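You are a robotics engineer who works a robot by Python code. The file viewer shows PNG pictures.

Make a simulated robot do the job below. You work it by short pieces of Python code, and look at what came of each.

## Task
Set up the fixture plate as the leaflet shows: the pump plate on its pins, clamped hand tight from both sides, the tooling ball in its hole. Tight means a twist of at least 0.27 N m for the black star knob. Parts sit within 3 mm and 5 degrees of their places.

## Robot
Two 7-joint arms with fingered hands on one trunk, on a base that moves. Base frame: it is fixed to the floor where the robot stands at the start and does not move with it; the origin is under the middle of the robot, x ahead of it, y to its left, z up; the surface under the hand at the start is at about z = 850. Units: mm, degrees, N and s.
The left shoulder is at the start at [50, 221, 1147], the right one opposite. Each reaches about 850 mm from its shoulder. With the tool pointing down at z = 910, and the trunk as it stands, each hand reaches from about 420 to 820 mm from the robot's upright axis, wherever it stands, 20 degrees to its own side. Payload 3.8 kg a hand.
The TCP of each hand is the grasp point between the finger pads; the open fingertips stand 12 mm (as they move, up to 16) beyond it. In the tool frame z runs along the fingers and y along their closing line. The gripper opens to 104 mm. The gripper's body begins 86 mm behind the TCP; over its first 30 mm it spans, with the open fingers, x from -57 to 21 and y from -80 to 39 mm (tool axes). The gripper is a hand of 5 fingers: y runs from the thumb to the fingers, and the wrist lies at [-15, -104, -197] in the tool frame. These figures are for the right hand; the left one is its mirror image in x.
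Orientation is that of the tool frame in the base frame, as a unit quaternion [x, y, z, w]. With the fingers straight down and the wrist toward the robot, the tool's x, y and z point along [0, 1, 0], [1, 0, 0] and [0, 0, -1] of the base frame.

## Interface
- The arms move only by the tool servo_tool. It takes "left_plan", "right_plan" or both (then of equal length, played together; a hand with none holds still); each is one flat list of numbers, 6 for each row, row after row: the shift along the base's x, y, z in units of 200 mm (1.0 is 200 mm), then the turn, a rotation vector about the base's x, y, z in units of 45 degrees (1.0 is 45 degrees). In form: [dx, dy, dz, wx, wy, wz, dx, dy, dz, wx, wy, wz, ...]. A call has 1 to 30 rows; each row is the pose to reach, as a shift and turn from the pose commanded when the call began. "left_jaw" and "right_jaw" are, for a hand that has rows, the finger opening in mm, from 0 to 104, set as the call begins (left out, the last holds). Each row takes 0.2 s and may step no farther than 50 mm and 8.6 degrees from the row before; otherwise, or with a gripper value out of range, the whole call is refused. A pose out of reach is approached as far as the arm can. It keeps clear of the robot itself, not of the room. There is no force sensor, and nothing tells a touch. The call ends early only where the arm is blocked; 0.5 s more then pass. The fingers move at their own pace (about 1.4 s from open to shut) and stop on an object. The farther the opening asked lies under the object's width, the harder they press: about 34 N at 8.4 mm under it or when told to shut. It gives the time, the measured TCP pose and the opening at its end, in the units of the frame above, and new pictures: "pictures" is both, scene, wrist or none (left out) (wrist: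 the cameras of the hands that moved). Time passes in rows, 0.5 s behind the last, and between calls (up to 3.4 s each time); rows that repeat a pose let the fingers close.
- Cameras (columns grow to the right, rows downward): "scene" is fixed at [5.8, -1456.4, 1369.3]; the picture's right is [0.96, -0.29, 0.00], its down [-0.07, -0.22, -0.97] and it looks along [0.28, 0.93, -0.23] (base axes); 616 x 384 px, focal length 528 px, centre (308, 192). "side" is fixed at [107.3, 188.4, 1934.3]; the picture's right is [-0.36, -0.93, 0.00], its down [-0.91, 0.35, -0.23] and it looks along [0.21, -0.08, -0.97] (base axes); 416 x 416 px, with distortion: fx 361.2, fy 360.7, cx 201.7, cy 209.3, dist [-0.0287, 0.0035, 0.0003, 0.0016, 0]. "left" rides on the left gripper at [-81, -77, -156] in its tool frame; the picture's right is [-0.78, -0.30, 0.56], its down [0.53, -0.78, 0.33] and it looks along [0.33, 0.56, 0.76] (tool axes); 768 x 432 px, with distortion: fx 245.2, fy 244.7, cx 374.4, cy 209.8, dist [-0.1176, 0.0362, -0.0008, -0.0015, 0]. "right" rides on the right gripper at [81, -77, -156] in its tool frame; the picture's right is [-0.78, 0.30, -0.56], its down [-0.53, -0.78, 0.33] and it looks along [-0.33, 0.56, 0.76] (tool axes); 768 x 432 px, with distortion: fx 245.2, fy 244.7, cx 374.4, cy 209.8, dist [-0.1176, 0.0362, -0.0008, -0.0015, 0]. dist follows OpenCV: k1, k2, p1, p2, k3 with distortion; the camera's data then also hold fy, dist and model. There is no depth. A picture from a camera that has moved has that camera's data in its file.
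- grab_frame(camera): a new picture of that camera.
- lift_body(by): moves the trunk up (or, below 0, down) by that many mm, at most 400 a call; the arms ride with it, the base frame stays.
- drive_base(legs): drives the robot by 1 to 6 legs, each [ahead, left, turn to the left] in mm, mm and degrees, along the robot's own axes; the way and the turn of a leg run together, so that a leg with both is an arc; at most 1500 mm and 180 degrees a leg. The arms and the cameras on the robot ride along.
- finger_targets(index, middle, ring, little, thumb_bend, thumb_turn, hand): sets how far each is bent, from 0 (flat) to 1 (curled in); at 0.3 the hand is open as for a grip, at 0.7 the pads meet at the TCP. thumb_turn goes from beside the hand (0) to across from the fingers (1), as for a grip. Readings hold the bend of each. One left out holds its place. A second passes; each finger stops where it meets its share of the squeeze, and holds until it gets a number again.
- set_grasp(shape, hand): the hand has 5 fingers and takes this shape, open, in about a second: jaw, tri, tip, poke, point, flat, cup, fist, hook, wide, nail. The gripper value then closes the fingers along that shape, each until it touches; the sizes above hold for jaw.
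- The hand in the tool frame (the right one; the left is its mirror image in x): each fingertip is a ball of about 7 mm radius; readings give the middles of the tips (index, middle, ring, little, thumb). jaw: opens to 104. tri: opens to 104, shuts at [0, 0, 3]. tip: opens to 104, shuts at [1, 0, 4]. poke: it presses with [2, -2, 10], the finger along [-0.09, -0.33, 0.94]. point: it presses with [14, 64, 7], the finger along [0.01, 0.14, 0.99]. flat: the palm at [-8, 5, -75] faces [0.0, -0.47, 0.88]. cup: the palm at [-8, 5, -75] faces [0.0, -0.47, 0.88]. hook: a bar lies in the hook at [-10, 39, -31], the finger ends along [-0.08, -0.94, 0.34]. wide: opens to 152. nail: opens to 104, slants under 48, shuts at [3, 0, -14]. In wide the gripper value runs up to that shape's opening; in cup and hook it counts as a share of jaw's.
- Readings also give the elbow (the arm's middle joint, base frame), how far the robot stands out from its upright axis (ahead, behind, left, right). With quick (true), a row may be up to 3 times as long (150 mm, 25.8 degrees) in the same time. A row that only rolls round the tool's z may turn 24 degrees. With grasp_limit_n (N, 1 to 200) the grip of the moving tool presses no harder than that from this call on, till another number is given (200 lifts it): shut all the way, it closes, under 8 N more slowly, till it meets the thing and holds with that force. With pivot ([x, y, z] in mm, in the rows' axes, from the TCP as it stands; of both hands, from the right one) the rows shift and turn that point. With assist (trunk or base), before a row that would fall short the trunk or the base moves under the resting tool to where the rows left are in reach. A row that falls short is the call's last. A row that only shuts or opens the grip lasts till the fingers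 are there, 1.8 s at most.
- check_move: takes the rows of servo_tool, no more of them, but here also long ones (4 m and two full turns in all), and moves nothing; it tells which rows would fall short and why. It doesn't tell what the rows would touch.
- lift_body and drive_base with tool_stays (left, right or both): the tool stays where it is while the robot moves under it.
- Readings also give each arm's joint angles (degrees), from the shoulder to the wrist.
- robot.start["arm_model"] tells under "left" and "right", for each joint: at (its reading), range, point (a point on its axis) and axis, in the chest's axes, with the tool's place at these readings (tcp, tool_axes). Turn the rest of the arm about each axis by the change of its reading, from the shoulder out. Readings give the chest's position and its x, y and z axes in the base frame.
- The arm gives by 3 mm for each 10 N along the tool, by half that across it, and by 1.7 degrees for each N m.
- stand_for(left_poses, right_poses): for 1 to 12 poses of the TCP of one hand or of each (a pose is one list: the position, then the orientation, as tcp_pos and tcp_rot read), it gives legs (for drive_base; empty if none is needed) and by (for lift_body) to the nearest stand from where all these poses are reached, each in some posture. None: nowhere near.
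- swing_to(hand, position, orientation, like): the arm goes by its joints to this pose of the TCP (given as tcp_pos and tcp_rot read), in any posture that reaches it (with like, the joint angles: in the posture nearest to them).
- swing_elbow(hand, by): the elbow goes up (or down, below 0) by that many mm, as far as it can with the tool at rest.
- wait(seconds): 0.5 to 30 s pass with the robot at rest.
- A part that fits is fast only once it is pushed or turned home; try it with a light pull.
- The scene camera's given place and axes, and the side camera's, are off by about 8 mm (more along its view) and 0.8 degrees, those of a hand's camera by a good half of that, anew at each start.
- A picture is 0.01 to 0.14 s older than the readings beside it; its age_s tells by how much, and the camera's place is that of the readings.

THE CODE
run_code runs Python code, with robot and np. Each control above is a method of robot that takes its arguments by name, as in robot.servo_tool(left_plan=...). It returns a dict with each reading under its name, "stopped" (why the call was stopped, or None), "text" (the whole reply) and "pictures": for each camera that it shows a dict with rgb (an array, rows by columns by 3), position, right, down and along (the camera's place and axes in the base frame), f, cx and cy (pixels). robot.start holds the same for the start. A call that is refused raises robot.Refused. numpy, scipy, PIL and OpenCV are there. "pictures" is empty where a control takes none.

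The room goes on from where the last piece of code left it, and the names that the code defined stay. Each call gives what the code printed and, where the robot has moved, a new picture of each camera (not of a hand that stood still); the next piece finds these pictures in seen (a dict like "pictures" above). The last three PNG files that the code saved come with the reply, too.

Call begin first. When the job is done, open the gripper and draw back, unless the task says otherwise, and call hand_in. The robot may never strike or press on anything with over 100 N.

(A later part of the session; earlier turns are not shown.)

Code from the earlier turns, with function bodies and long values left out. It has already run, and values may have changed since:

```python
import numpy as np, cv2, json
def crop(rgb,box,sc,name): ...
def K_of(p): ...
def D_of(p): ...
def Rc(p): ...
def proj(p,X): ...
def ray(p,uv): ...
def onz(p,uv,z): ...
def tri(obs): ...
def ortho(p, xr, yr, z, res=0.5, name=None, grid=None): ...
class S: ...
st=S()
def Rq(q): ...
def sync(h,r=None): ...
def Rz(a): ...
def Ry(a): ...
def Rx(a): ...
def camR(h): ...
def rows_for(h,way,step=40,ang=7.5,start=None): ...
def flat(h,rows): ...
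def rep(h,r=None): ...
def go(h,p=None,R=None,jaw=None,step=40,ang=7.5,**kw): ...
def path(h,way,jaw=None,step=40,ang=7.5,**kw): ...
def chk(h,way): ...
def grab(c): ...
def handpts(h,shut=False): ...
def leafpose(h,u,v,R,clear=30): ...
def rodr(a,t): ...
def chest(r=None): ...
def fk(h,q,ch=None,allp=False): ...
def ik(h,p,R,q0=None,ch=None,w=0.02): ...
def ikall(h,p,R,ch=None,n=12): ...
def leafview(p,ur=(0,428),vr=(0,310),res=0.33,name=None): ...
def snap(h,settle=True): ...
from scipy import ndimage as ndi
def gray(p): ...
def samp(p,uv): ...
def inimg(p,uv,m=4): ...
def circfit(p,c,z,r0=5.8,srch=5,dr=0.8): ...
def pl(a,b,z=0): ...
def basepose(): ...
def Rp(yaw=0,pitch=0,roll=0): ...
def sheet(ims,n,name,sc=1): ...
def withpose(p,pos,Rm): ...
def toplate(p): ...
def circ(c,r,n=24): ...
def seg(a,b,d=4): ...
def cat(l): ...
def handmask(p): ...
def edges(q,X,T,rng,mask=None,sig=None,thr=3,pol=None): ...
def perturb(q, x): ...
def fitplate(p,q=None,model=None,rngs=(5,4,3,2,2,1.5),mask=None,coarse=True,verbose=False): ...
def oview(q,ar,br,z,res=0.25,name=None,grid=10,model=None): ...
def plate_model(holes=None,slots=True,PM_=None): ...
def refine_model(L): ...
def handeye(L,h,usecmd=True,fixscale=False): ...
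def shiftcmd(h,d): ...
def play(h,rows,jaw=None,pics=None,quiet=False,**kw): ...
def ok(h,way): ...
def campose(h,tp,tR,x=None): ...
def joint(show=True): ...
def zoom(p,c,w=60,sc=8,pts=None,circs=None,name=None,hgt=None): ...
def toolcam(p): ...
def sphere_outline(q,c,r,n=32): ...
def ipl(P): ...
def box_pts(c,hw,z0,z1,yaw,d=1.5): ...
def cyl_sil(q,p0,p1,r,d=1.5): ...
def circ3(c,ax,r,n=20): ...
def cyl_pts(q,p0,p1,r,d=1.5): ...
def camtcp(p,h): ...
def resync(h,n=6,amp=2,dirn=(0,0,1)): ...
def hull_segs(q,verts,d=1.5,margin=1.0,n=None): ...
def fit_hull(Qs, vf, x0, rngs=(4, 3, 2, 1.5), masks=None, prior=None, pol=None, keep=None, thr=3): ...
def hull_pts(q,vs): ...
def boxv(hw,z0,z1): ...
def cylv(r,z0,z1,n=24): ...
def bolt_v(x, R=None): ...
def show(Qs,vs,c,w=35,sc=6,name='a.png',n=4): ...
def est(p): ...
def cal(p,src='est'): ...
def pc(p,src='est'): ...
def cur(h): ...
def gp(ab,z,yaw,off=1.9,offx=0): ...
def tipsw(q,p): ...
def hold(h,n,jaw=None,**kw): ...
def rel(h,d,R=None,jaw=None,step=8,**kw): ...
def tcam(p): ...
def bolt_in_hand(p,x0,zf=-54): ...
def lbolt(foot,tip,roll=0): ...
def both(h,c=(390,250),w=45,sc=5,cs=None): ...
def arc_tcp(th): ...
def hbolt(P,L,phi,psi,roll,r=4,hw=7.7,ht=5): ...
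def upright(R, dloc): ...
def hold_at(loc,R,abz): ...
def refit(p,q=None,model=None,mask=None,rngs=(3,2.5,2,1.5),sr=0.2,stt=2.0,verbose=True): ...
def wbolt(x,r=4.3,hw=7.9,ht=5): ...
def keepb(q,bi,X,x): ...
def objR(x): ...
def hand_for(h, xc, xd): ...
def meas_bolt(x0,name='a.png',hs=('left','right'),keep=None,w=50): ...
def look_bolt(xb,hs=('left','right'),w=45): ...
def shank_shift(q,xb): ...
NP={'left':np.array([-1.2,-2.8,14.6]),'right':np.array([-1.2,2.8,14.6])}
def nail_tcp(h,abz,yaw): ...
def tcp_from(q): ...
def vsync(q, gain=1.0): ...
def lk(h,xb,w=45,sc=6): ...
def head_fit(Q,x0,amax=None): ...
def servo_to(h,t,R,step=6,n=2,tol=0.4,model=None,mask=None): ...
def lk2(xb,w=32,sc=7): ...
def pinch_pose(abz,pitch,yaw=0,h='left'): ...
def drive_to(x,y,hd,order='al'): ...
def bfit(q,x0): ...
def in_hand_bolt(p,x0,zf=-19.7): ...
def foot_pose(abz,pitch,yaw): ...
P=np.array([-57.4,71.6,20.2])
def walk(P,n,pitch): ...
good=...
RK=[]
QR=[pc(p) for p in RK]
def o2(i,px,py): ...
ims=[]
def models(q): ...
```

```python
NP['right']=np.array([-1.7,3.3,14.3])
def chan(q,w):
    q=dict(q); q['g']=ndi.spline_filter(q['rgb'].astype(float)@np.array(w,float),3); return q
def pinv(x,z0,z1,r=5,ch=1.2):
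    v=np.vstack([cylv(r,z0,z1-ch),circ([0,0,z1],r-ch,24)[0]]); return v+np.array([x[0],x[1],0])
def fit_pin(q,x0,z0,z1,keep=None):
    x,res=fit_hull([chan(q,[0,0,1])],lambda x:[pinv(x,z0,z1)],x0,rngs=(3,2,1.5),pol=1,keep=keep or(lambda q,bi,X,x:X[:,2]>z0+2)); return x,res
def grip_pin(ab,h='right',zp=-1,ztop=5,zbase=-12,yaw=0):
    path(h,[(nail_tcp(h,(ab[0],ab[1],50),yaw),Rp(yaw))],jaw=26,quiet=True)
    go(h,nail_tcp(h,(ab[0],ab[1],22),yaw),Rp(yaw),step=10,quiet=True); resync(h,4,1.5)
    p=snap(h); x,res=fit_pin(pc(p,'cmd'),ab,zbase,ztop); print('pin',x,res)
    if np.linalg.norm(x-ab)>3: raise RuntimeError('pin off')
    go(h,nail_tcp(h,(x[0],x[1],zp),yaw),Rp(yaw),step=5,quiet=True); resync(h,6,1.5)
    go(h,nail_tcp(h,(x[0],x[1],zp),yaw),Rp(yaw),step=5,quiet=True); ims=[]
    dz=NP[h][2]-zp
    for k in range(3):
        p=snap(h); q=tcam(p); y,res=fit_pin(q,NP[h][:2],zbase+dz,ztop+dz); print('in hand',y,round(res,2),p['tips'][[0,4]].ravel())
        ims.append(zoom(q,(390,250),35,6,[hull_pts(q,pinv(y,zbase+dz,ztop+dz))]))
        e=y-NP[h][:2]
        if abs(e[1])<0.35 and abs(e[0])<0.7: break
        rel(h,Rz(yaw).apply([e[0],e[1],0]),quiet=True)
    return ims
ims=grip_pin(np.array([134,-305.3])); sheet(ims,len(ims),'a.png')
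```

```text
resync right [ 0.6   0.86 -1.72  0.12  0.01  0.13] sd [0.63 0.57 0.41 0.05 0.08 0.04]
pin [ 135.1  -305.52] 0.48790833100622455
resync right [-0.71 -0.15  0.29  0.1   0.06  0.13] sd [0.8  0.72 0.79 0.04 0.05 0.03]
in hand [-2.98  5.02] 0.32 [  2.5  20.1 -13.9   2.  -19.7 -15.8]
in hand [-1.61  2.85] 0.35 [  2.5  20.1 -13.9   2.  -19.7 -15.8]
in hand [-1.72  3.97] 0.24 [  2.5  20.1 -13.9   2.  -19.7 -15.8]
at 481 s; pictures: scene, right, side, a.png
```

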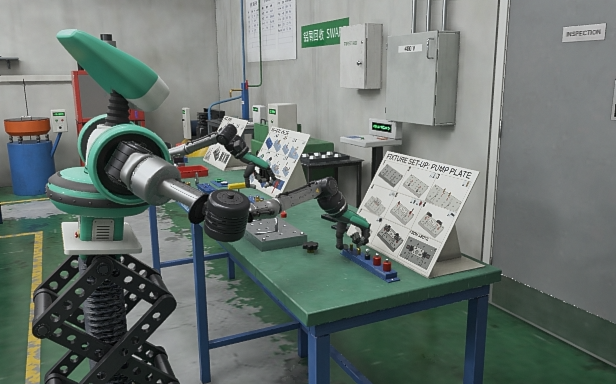

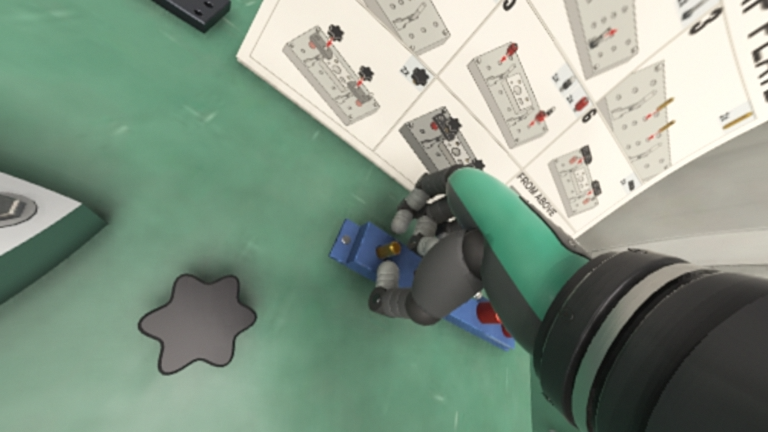

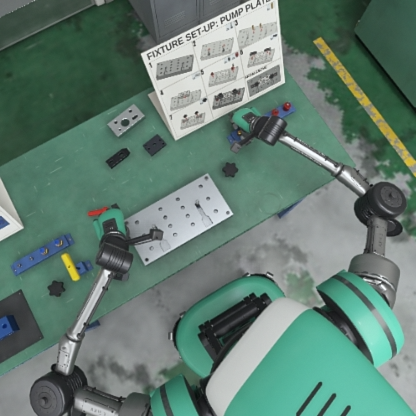

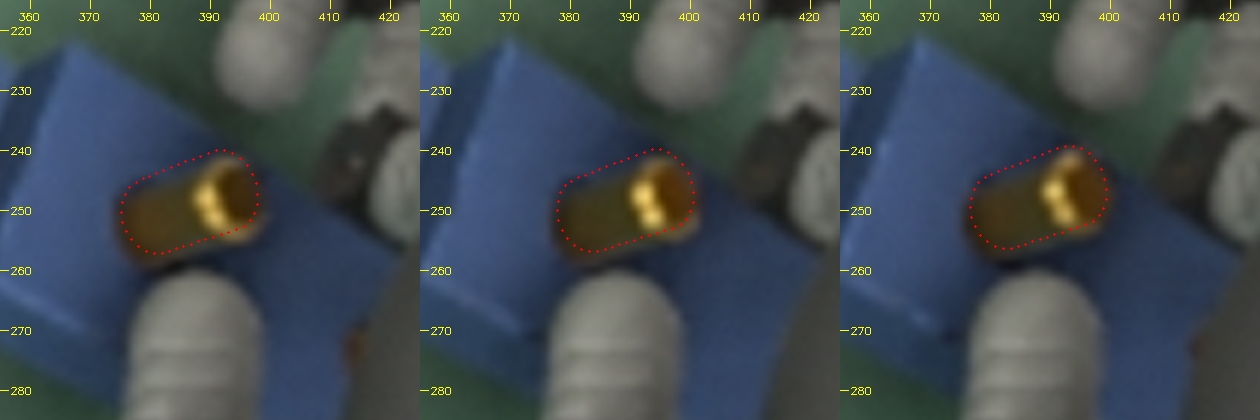

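```python
def fit_pin(q,x0,z0,z1,keep=None):
    x,res=fit_hull([chan(q,[-1,0,1])],lambda x:[pinv(x,z0,z1,5,0.5)],x0,rngs=(3,2,1.5),pol=1,keep=keep or(lambda q,bi,X,x:X[:,2]>z0+2)); return x,res
def pin_in_hand(h='right',dz=15.3,z0=-12,z1=5):
    p=snap(h); q=tcam(p); y,res=fit_pin(q,NP[h][:2],z0+dz,z1+dz); print('in hand',y,round(res,2),p['tips'][[0,4]].ravel(),st.last[h+'_opening'])
    return y,zoom(q,(390,250),30,6,[hull_pts(q,pinv(y,z0+dz,z1+dz,5,.5))])
ims=[]
for k in range(3):
    y,i=pin_in_hand(); e=y-NP['right'][:2]
    if abs(e[1])<0.35 and abs(e[0])<0.7: break
    rel('right',[e[0]*.8,e[1]*.8,0],quiet=True)
ims.append(i)
hold('right',9,jaw=0,grasp_limit_n=4,quiet=True); y,i=pin_in_hand(); ims.append(i)
rel('right',[0,0,6],step=2,quiet=True); y,i=pin_in_hand(); ims.append(i)
sheet(ims,len(ims),'a.png',1.3)
```

```text
in hand [-2.62  2.37] 0.25 [  2.5  20.1 -13.9   2.  -19.7 -15.8] 26.9
in hand [-2.71  2.2 ] 0.29 [  2.5  20.1 -13.9   2.  -19.7 -15.8] 26.9
in hand [-1.29  3.76] 0.21 [  2.5  20.1 -13.9   2.  -19.7 -15.8] 26.9
in hand [-3.19  4.01] 0.3 [  3.7   8.  -13.3   2.8 -13.2 -15.2] 4.9
in hand [-3.53  3.83] 0.29 [  3.7   8.  -13.3   2.8 -13.2 -15.2] 4.9
at 489 s; pictures: scene, right, side, a.png
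```

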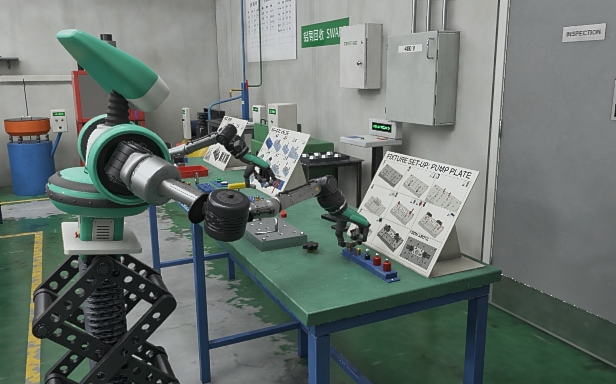

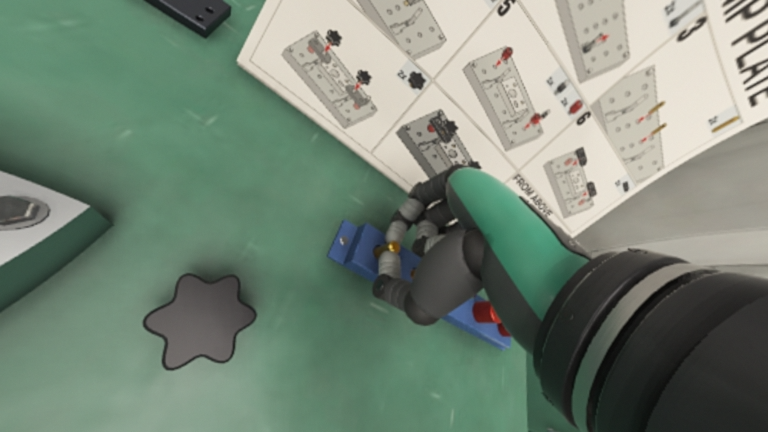

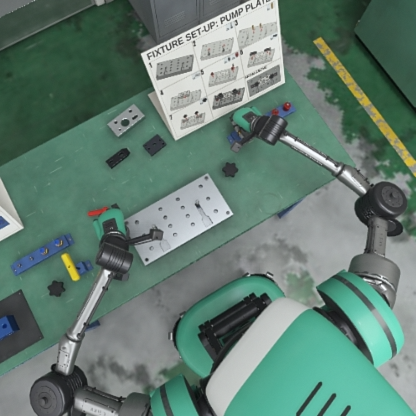

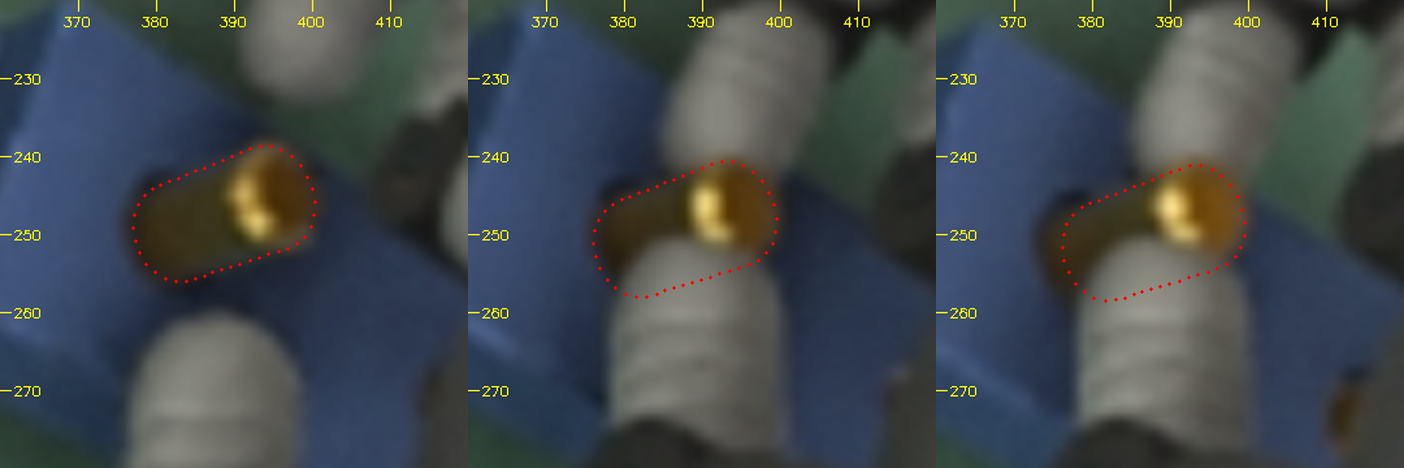

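```python
c=cur('right')
wl=[(pl(100,200,100),Rp(-40)),(pl(130,140,50),Rp(-70,0,-25))]
wr=[(pl(*(c+[0,0,16])),Rp(0),3),(pl(*(c+[0,0,60])),Rp(0),12),(nail_tcp('right',(110,-100,85),15),Rp(15),25),(nail_tcp('right',(15,30,85),15),Rp(15),20),(nail_tcp('right',(15,30,34),15),Rp(15),8)]
if ok('left',wl) and ok('right',[w[:2] for w in wr]):
    path('left',wl); path('right',wr,ang=4)
    Q=[refit(snap('right')),refit(snap('left'))]
    sheet([zoom(q,proj(q,[15,30,18]),35,10,[proj(q,plate_model()[0]),hull_pts(q,pinv([15,30],9,40))]) for q in Q],2,'a.png'); print(tcp_from(Q[0])[0],cur('right'))
```

```text
left t=491 pos [448.4 339.6 930.8] err [ 1.8  2.3 -1. ] rot err [-0.  -0.1  0. ] open 27.1 stopped None
right t=499 pos [355.1 206.1 902.7] err [ 0.5 -1.2  1.2] rot err [-0.3 -0.1  0.1] open 4.7 stopped None
right plate refit [-0.5  -0.95 -0.09  0.05 -0.    0.  ] res 0.27 n 445
left plate refit [ 0.07 -0.64 -1.38 -0.09 -0.12  0.15] res 0.25 n 502
[17.41 26.8  20.1 ] [17.5  27.25 19.7 ]
at 500 s; pictures: scene, right, left, side, a.png
```

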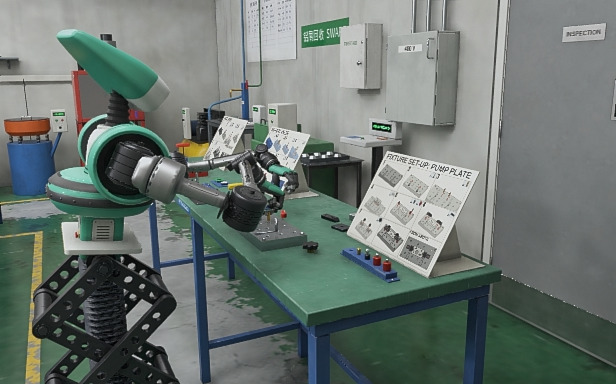

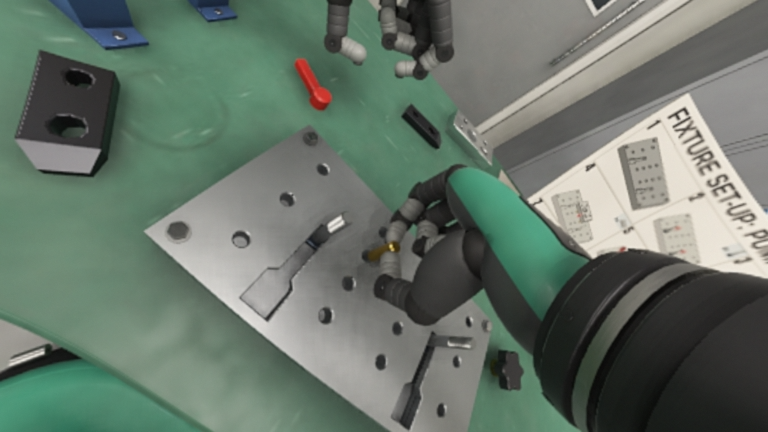

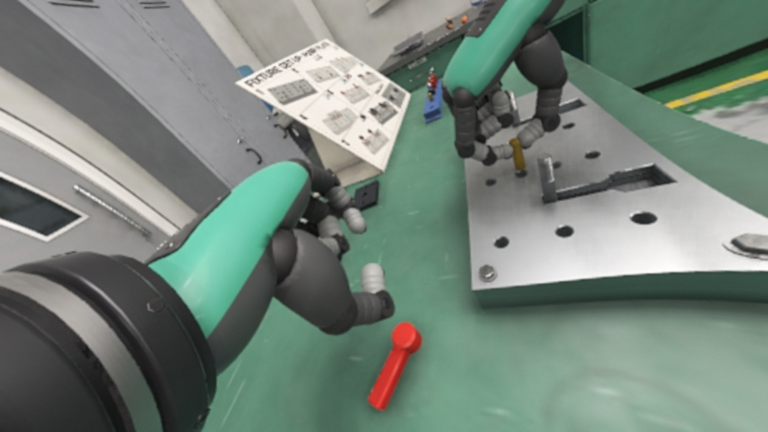

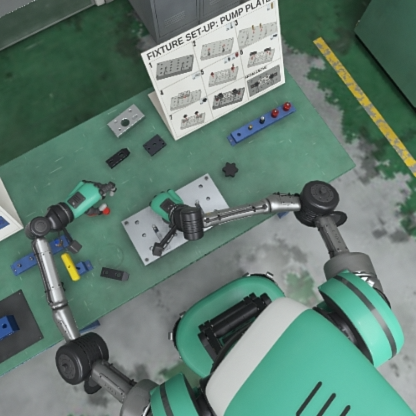

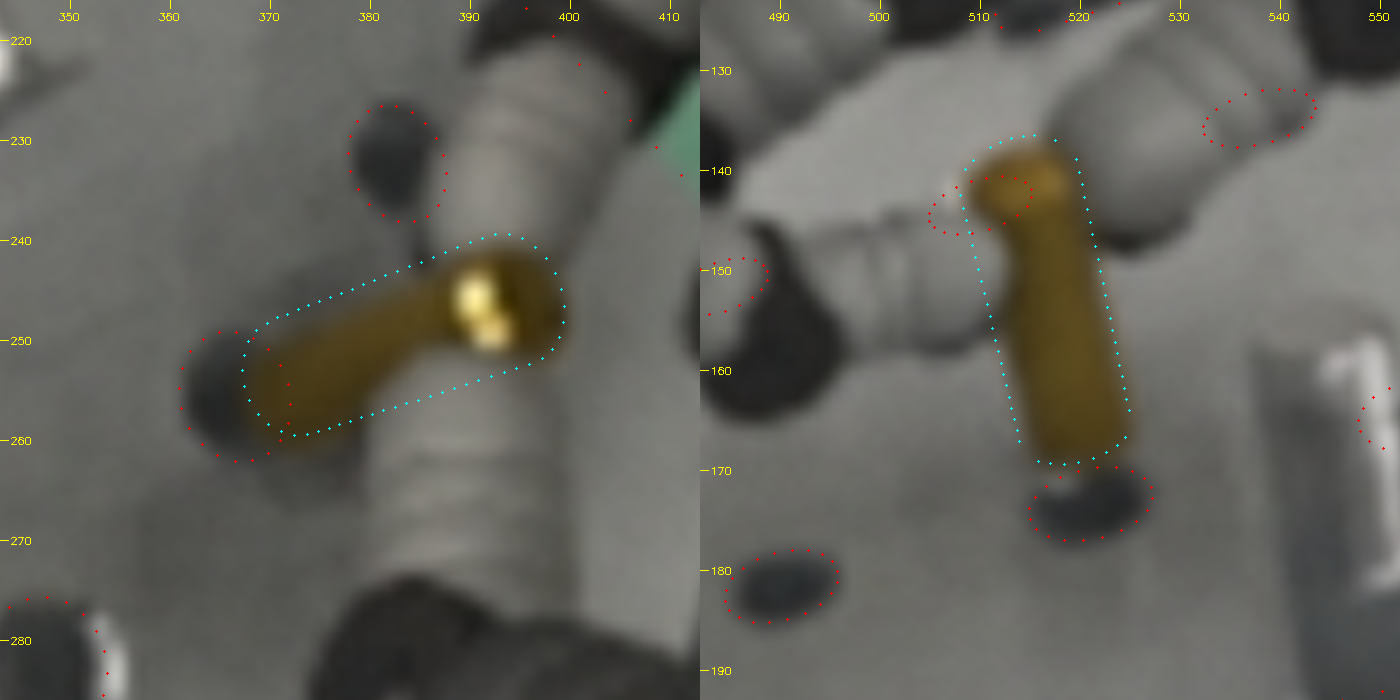

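```python
def wpin(x,L=30,r=4.9):
    v=np.vstack([circ([0,0,0],r-1,24)[0],cylv(r,1,L-1),circ([0,0,L],r-1,24)[0]])
    return [np.array(x[:3])+(Ry(x[3])*Rx(-x[4])).apply(v)]
def meas_pin(x0,Q=None,L=30,fitL=False,name='a.png'):
    Q=Q or [refit(snap('right'),verbose=False),refit(snap('left'),verbose=False)]
    def keep(q,bi,X,x):
        h=X[:,2]-x[2]; k=((h<13)|(h>L-1.5))&(X[:,2]>0.5)
        if q['h']=='right':
            u=proj(q,X); k&=~((u[:,0]>377)&(u[:,1]>250)&(u[:,0]<399))
        return k
    C=[chan(q,[-1,0,1]) for q in Q]
    x,res=fit_hull(C,lambda x:wpin(x,x[5],x[6]),np.r_[x0[:5],L,4.9],rngs=(3,2,1.5),pol=1,keep=keep,prior=[.02,.02,.02,.05,.05,.01 if fitL else 10,.01 if fitL else 10]); print('pin',x,round(res,2),'tcp',tcp_from(Q[0])[0],'open',st.last['right_opening'])
    ims=[zoom(q,proj(q,x[:3]+[0,0,10]),30,8,[proj(q,plate_model()[0]),hull_pts(q,wpin(x,x[5],x[6])[0])]) for q in Q]
    if name: sheet(ims,2,name)
    return x,Q,ims
xp,Q,_=meas_pin([15,30,9,0,0],Q,fitL=True)
```

```text
pin [14.05 28.62  6.39  2.59  0.77 32.54  4.3 ] 0.15 tcp [17.41 26.8  20.1 ] open 4.7
at 500 s; pictures: a.png
```

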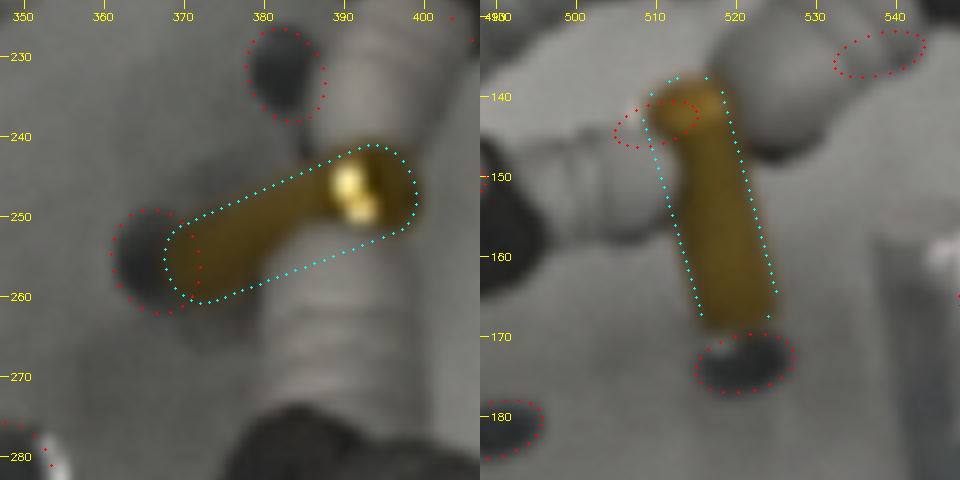

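```python
def wpin(x,L=32,r=4.4):
    v=np.vstack([circ([0,0,0],r-1,24)[0],cylv(r,1,L-1),circ([0,0,L],r-1,24)[0]])
    return [np.array(x[:3])+(Ry(x[3])*Rx(-x[4])).apply(v)]
def meas_pin(x0,Q=None,name='a.png',h='right'):
    o='left' if h=='right' else 'right'; L=32.3
    Q=Q or [refit(snap(h),verbose=False),refit(snap(o,False),verbose=False)]
    def keep(q,bi,X,x):
        hh=X[:,2]-x[2]; k=((hh<15)|(hh>L-1.5))&(X[:,2]>1)
        if q['h']=='right':
            u=proj(q,X); k&=~((u[:,0]>377)&(u[:,1]>250)&(u[:,0]<399))
        return k
    C=[chan(q,[-1,0,1]) for q in Q]
    x,res=fit_hull(C,lambda x:wpin(x,L),np.array(x0[:5],float),rngs=(3,2,1.5),pol=1,keep=keep,prior=[.02,.02,.02,.1,.1]); print('pin',x,round(res,2),'tcp',tcp_from(Q[0])[0],'cmd',cur(h),'open',st.last[h+'_opening'])
    ims=[zoom(q,proj(q,x[:3]+[0,0,14]),30,8,[proj(q,plate_model()[0]),hull_pts(q,wpin(x,L)[0])]) for q in Q]
    if name: sheet(ims,2,name)
    return x,Q,ims
def p6(x): return np.array([x[0],x[1],x[2],0,x[3],x[4]])
xd=np.array([15,30,2.5,0,0.]); go('right',*hand_for('right',p6(xp),p6(xd)),step=2,ang=1.5,quiet=True)
xp,Q,_=meas_pin(xd)
if np.linalg.norm(xp[:2]-xd[:2])>0.4:
    xd[3:]=xp[3:]; xd[2]=1.5; go('right',*hand_for('right',p6(xp),p6(xd)),step=2,ang=1.5,quiet=True); xp,Q,_=meas_pin(xd)
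```

```text
pin [14.01 30.38  2.08  0.77 -0.49] 0.13 tcp [16.79 28.33 15.91] cmd [17.84 28.45 15.93] open 4.7
pin [15.29 29.95  1.66  0.37 -0.05] 0.15 tcp [17.96 27.88 15.37] cmd [18.83 28.07 15.35] open 4.7
at 502 s; pictures: scene, right, side, a.png
```

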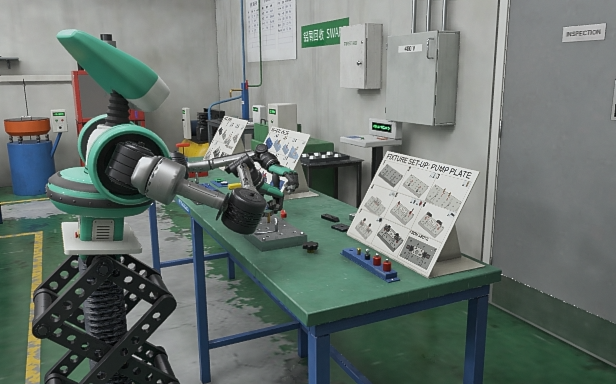

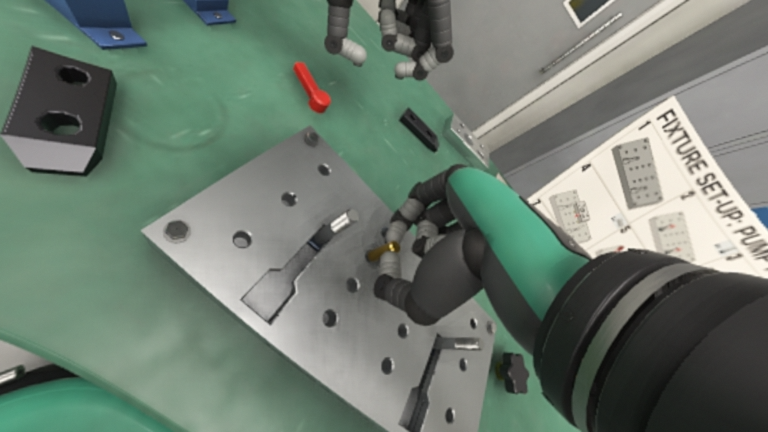

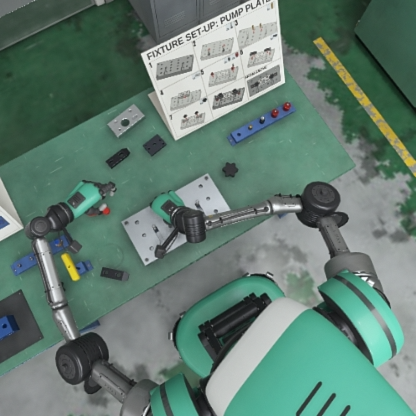

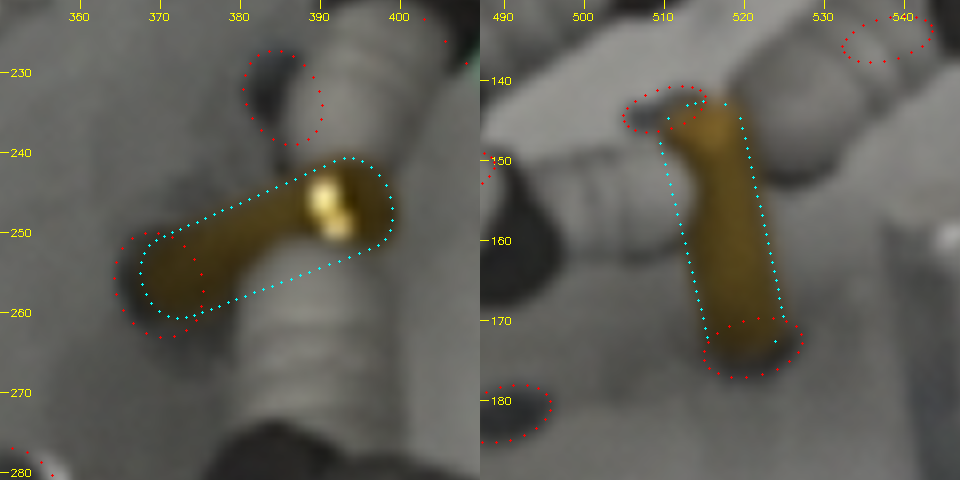

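```python
ims=[]
for d in(5,5,4):
    rel('right',[0,0,-d],step=1.5,quiet=True); xd=xp[:5].copy(); xd[2]-=d
    xp,Q,i=meas_pin(xd,name=None); ims.append(i)
    if abs(xp[2]-xd[2])>2 or np.abs(xp[3:]).max()>6: break
sheet([i[0] for i in ims]+[i[1] for i in ims],len(ims),'a.png')
```

```text
pin [14.77 30.22 -3.8   2.17  0.51] 0.14 tcp [18.13 28.34 10.26] cmd [18.83 28.07 10.35] open 4.7
pin [14.44 30.52 -8.87  2.38 -0.93] 0.14 tcp [17.71 27.99  5.38] cmd [18.83 28.07  5.35] open 4.7
pin [ 12.01  28.95 -14.16  10.17  -0.88] 0.08 tcp [18.06 27.44  0.62] cmd [18.83 28.07  1.35] open 4.7
at 507 s; pictures: scene, right, side, a.png
```

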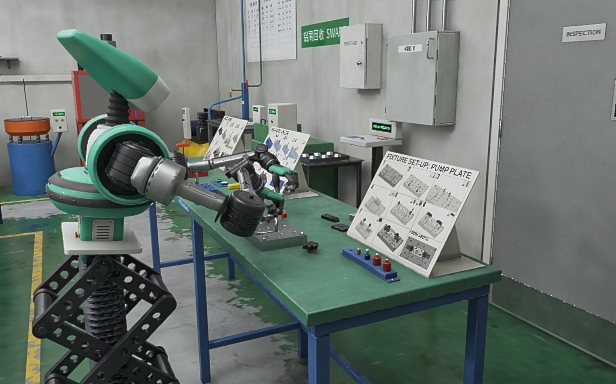

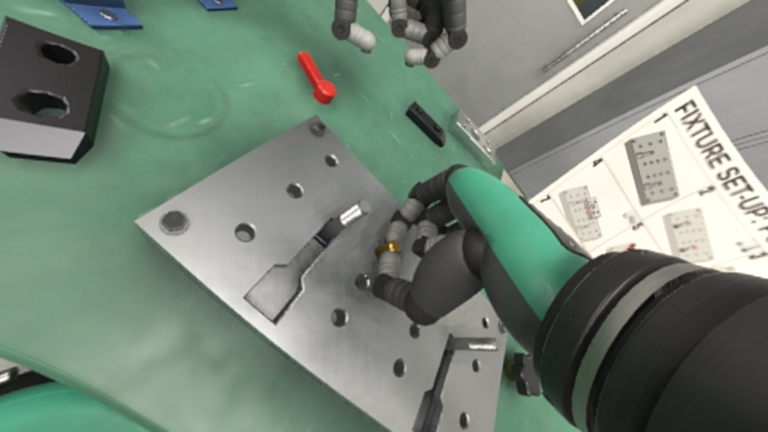

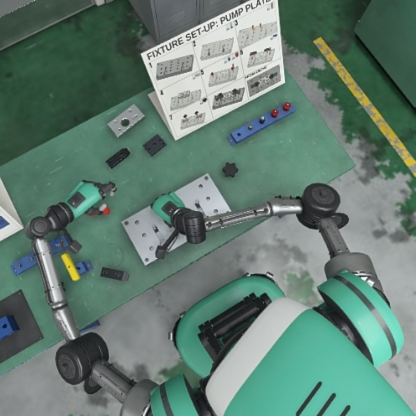

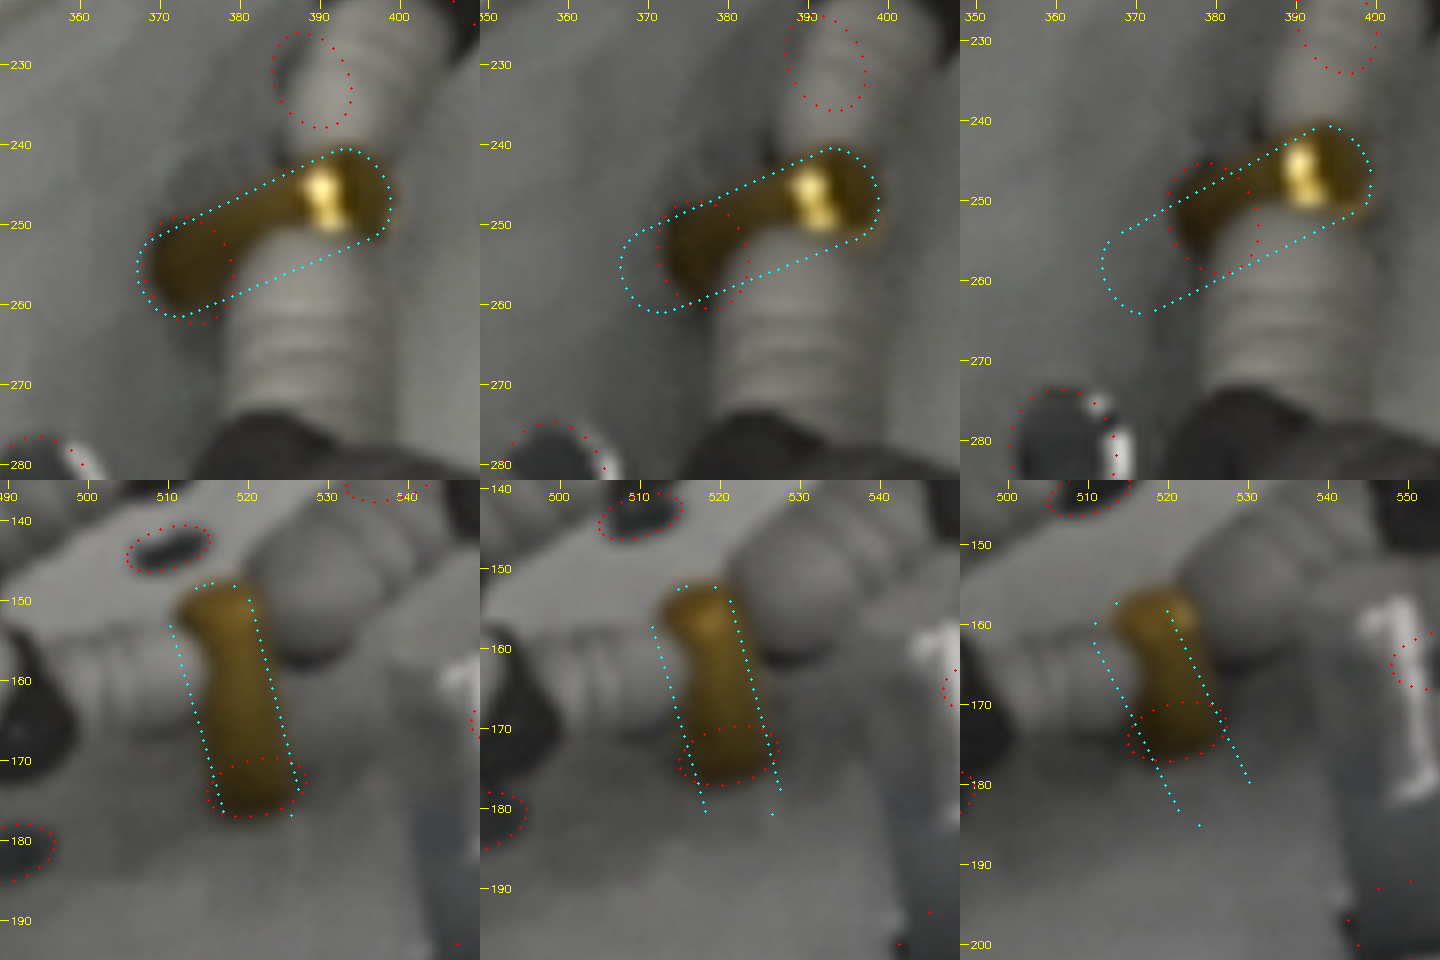

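```python
def pin_top(ab,Q,z0=17):
    C=[chan(q,[-1,0,1]) for q in Q]
    x,res=fit_hull(C,lambda x:wpin([x[0],x[1],x[2]-32.3,0,0],32.3),[ab[0],ab[1],z0],rngs=(3,2,1.5),pol=1,keep=lambda q,bi,X,x:X[:,2]>4); print('pin top',x,round(res,2))
    return x,[zoom(q,proj(q,[x[0],x[1],9]),25,8,[proj(q,plate_model()[0]),hull_pts(q,wpin([x[0],x[1],x[2]-32.3,0,0],32.3)[0])]) for q in Q]
rel('right',[0,0,-4],step=1.3,quiet=True)
q=refit(snap('right'),verbose=False); print(tcp_from(q)[0],cur('right'),q['tips'][[0,4]].ravel()); i0=zoom(q,(390,250),25,8)
hold('right',4,jaw=24,quiet=True)
rel('right',[0,0,25],step=6,quiet=True)
x,i=pin_top([15,30],[refit(snap('right'),verbose=False),refit(snap('left',False),verbose=False)])
sheet([i0]+i,3,'a.png')
```

```text
[18.3  27.59 -1.88] [18.83 28.07 -2.65] [  4.2   7.8 -13.8   3.4 -12.4 -15.7]
pin top [15.36 29.35 17.55] 0.21
at 512 s; pictures: scene, right, side, a.png
```

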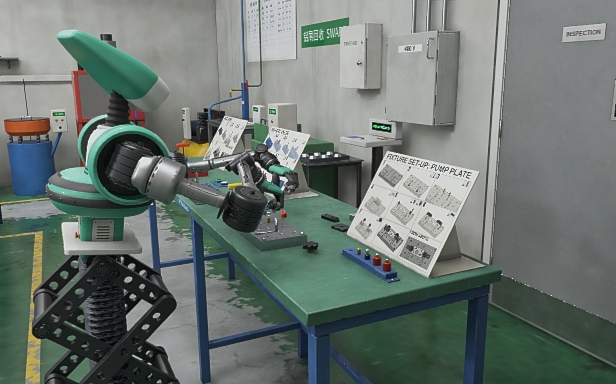

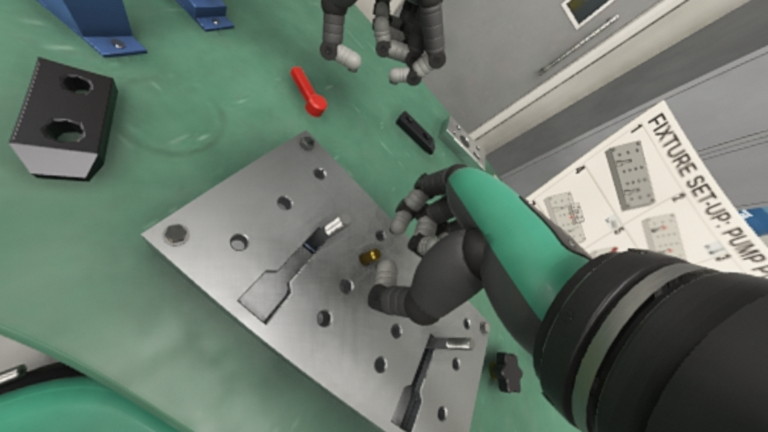

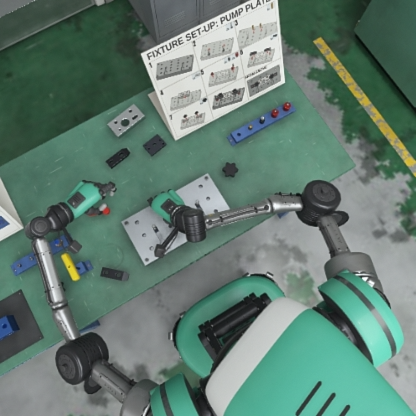

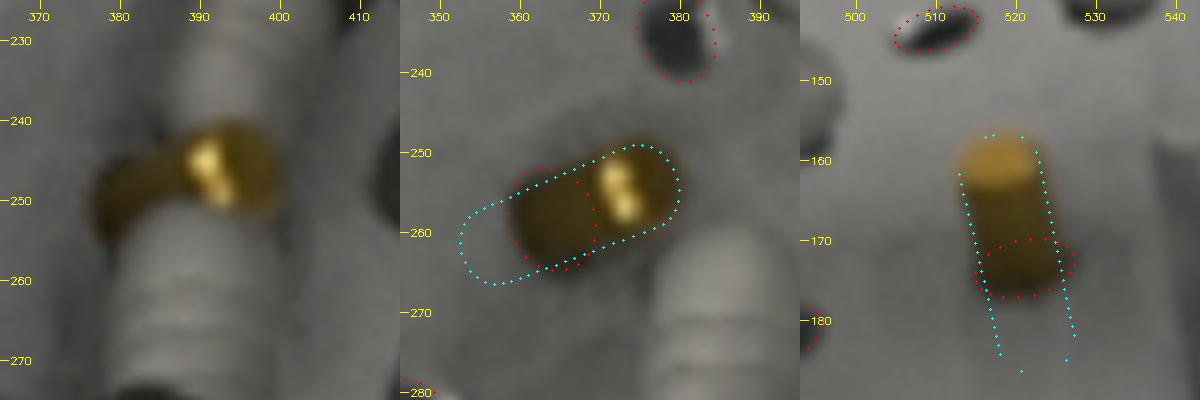

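```python
NP['right']=np.array([-2.3,3.4,14.3])
rel('right',[0,0,50],step=12,quiet=True)
path('right',[(nail_tcp('right',(100,-200,85),0),Rp(0))],quiet=True)
def grip_pin(ab,h='right',zp=-1,ztop=5,zbase=-12,yaw=0):
    path(h,[(nail_tcp(h,(ab[0],ab[1],55),yaw),Rp(yaw))],jaw=26,quiet=True)
    go(h,nail_tcp(h,(ab[0],ab[1],22),yaw),Rp(yaw),step=10,quiet=True); resync(h,4,1.5)
    p=snap(h); x,res=fit_pin(pc(p,'cmd'),ab,zbase,ztop); print('pin',x,res)
    if np.linalg.norm(x-ab)>3: raise RuntimeError('pin off')
    go(h,nail_tcp(h,(x[0],x[1],zp),yaw),Rp(yaw),step=5,quiet=True); resync(h,6,1.5)
    go(h,nail_tcp(h,(x[0],x[1],zp),yaw),Rp(yaw),step=5,quiet=True)
    for k in range(5):
        y,i=pin_in_hand(h,NP[h][2]-zp,zbase,ztop); e=y-NP[h][:2]
        if abs(e[1])<0.45 and abs(e[0])<0.8: break
        rel(h,Rz(yaw).apply([e[0]*.7,e[1]*.7,0]),quiet=True)
    return [i]
ims=grip_pin(np.array([134,-347.3]))
hold('right',9,jaw=0,grasp_limit_n=4,quiet=True); y,i=pin_in_hand(); ims.append(i)
rel('right',[0,0,6],step=2,quiet=True); y,i=pin_in_hand(); ims.append(i)
sheet(ims,len(ims),'a.png',1.3)
```

```text
resync right [-0.04 -0.28 -0.42 -0.18  0.16  0.07] sd [0.57 1.23 0.66 0.07 0.04 0.08]
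pin [ 134.51 -347.32] 0.18355106162680004
resync right [-0.3   0.39  0.61 -0.17  0.19  0.03] sd [0.63 0.96 0.64 0.08 0.05 0.05]
in hand [-3.47  4.32] 0.33 [  2.1  20.  -13.5   2.9 -20.4 -14.2] 24.7
in hand [-2.62  3.71] 0.27 [  2.1  20.  -13.5   2.9 -20.4 -14.2] 24.7
in hand [-2.43  3.78] 0.28 [  3.4   8.4 -12.9   1.9 -13.1 -14.9] 3.7
in hand [-2.54  3.65] 0.35 [  3.4   8.4 -12.9   1.9 -13.1 -14.9] 3.6
at 533 s; pictures: scene, right, side, a.png
```

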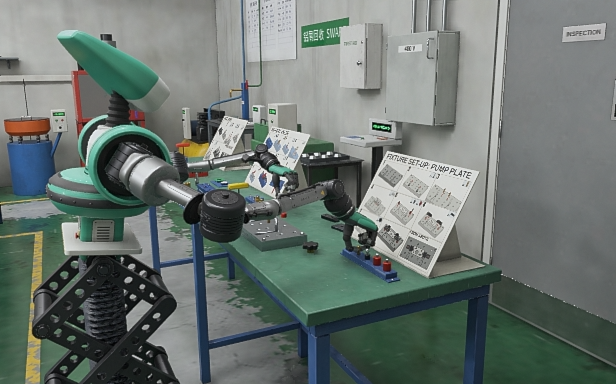

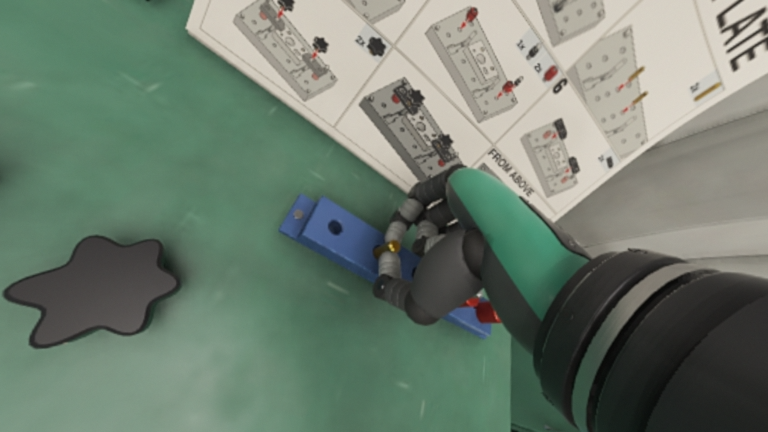

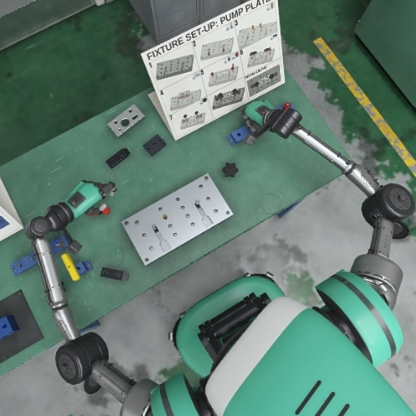

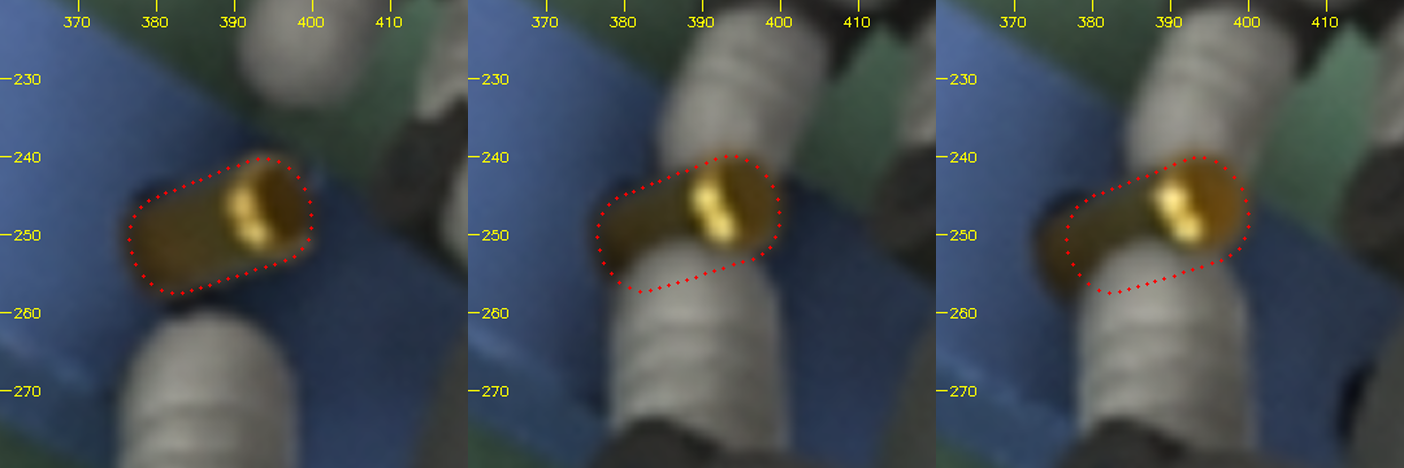

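```python
c=cur('right')
wl=[(pl(135,90,50),Rp(-70,0,-25))]
wr=[(pl(*(c+[0,0,16])),Rp(0),3),(pl(*(c+[0,0,60])),Rp(0),12),(nail_tcp('right',(110,-130,90),17),Rp(17),25),(nail_tcp('right',(15,-30,90),17),Rp(17),20),(nail_tcp('right',(15,-30,35),17),Rp(17),8)]
if ok('left',wl) and ok('right',[w[:2] for w in wr]):
    path('left',wl); path('right',wr,ang=4)
    xp,Q,i0=meas_pin([14.5,-30.5,8,1,0],name=None)
    xd=np.array([15,-30,2.5,0,0.]); go('right',*hand_for('right',p6(xp),p6(xd)),step=2,ang=1.5,quiet=True)
    xp,Q,i1=meas_pin(xd,name=None)
    for k in range(2):
        if np.linalg.norm(xp[:2]-xd[:2])>0.4:
            xd[3:]=xp[3:]; xd[2]=1.5; go('right',*hand_for('right',p6(xp),p6(xd)),step=2,ang=1.5,quiet=True); xp,Q,i1=meas_pin(xd,name=None)
    sheet(i0+i1,2,'a.png')
```

```text
left t=533 pos [461.5 289.9 933.3] err [1.6 1.  1.5] rot err [ 0.2  0.1 -0.1] open 27.1 stopped None
right t=541 pos [366.8 149.  901.2] err [ 1.5  0.6 -1.3] rot err [ 0.2 -0.1 -0.3] open 3.6 stopped None
pin [ 14.68 -29.03   8.86   4.31   0.14] 0.15 tcp [ 19.5  -32.04  20.59] cmd [ 18.19 -32.58  20.7 ] open 3.6
pin [ 14.41 -30.82   2.36  -0.15   0.27] 0.13 tcp [ 18.19 -33.87  14.47] cmd [ 17.62 -33.58  14.56] open 3.6
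pin [ 14.82 -30.98   1.48   0.48  -0.05] 0.12 tcp [ 18.72 -33.88  13.64] cmd [ 18.21 -32.76  13.7 ] open 3.6
pin [ 14.79 -29.47   1.27   0.06   0.  ] 0.16 tcp [ 18.64 -32.49  13.29] cmd [ 18.39 -31.78  13.72] open 3.6
at 545 s; pictures: scene, right, left, side, a.png
```

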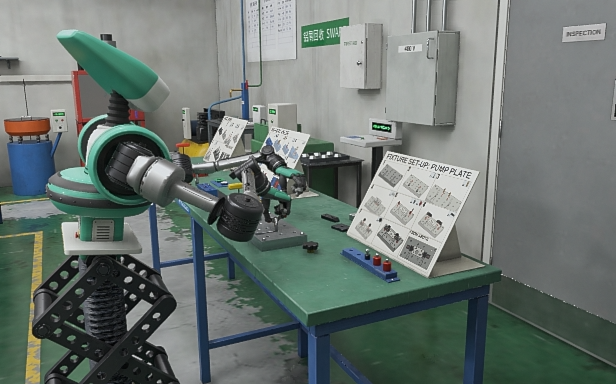

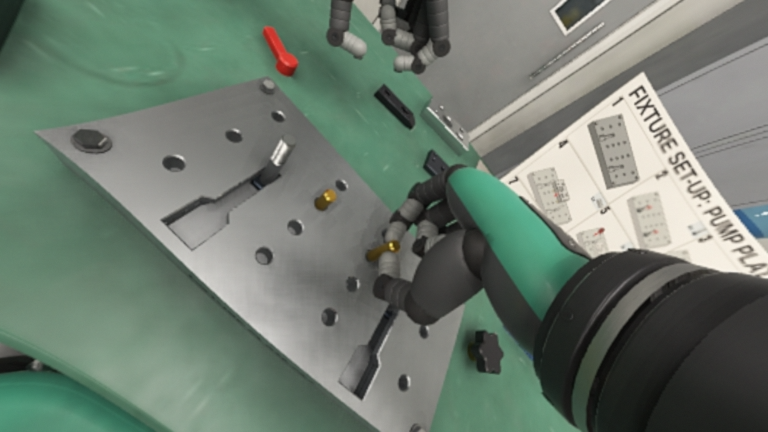

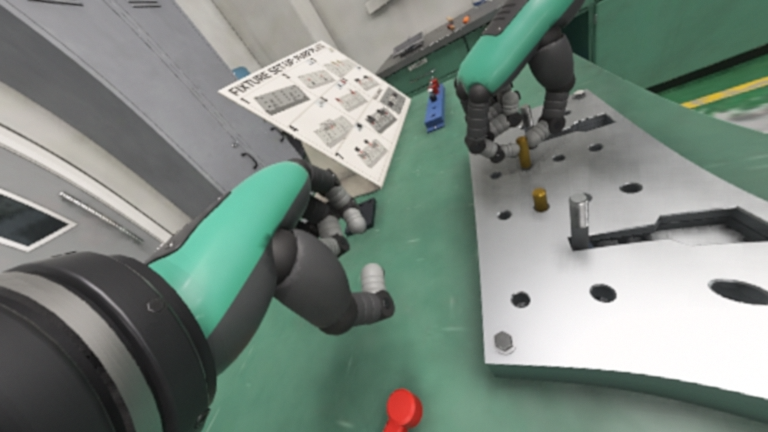

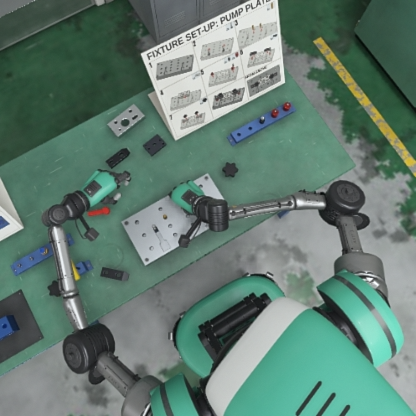

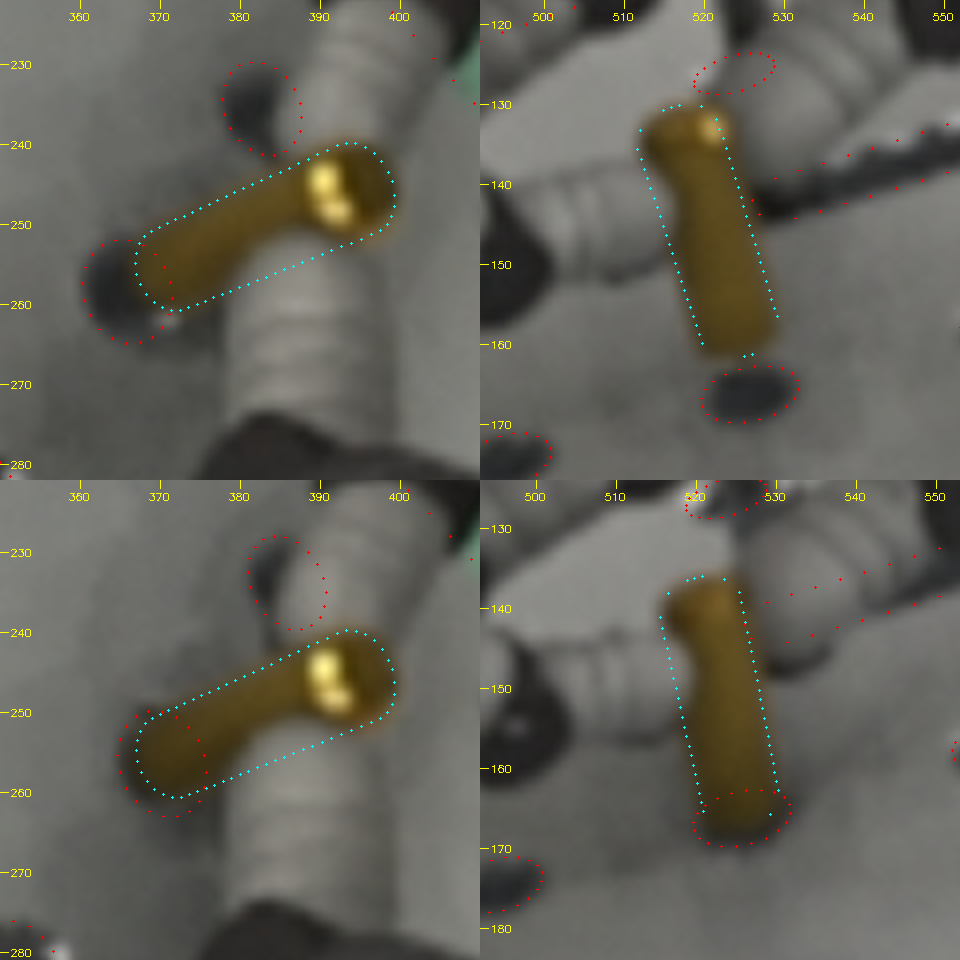

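```python
ims=[]; good=True
for d in(5,5):
    rel('right',[0.1 if not ims else 0,-0.2 if not ims else 0,-d],step=1.5,quiet=True); xd=xp[:5].copy(); xd[2]-=d
    xp,Q,i=meas_pin(xd,name=None); ims.append(i)
    if abs(xp[2]-xd[2])>2 or np.abs(xp[3:]).max()>6: good=False; break
if good:
    rel('right',[0,0,-6.8],step=1.3,quiet=True)
    q=refit(snap('right'),verbose=False); print(tcp_from(q)[0],cur('right'),q['tips'][[0,4]].ravel())
    hold('right',4,jaw=24,quiet=True)
    rel('right',[0,0,25],step=6,quiet=True); rel('right',[0,0,35],step=10,quiet=True)
    Q=[refit(snap('right'),verbose=False),refit(snap('left',False),verbose=False)]
    x,i=pin_top([15,-30],Q); x,j=pin_top([15,30],Q); sheet(i+j,2,'b.png')
sheet([i[0] for i in ims]+[i[1] for i in ims],len(ims),'a.png',0.7)
```

```text
pin [ 14.6  -29.7   -3.59  -0.09   0.33] 0.16 tcp [ 18.33 -32.46   8.58] cmd [ 18.49 -31.98   8.72] open 3.8
pin [ 14.77 -29.19  -8.49   0.6    0.21] 0.16 tcp [ 18.66 -31.92   3.84] cmd [ 18.49 -31.98   3.72] open 3.8
[ 18.2  -32.95  -1.92] [ 18.49 -31.98  -3.08] [  4.3   8.4 -12.7   2.9 -12.5 -14.3]
pin top [ 15.41 -30.24  17.81] 0.12
pin top [15.38 29.88 17.98] 0.14
at 555 s; pictures: scene, right, side, b.png, a.png
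```

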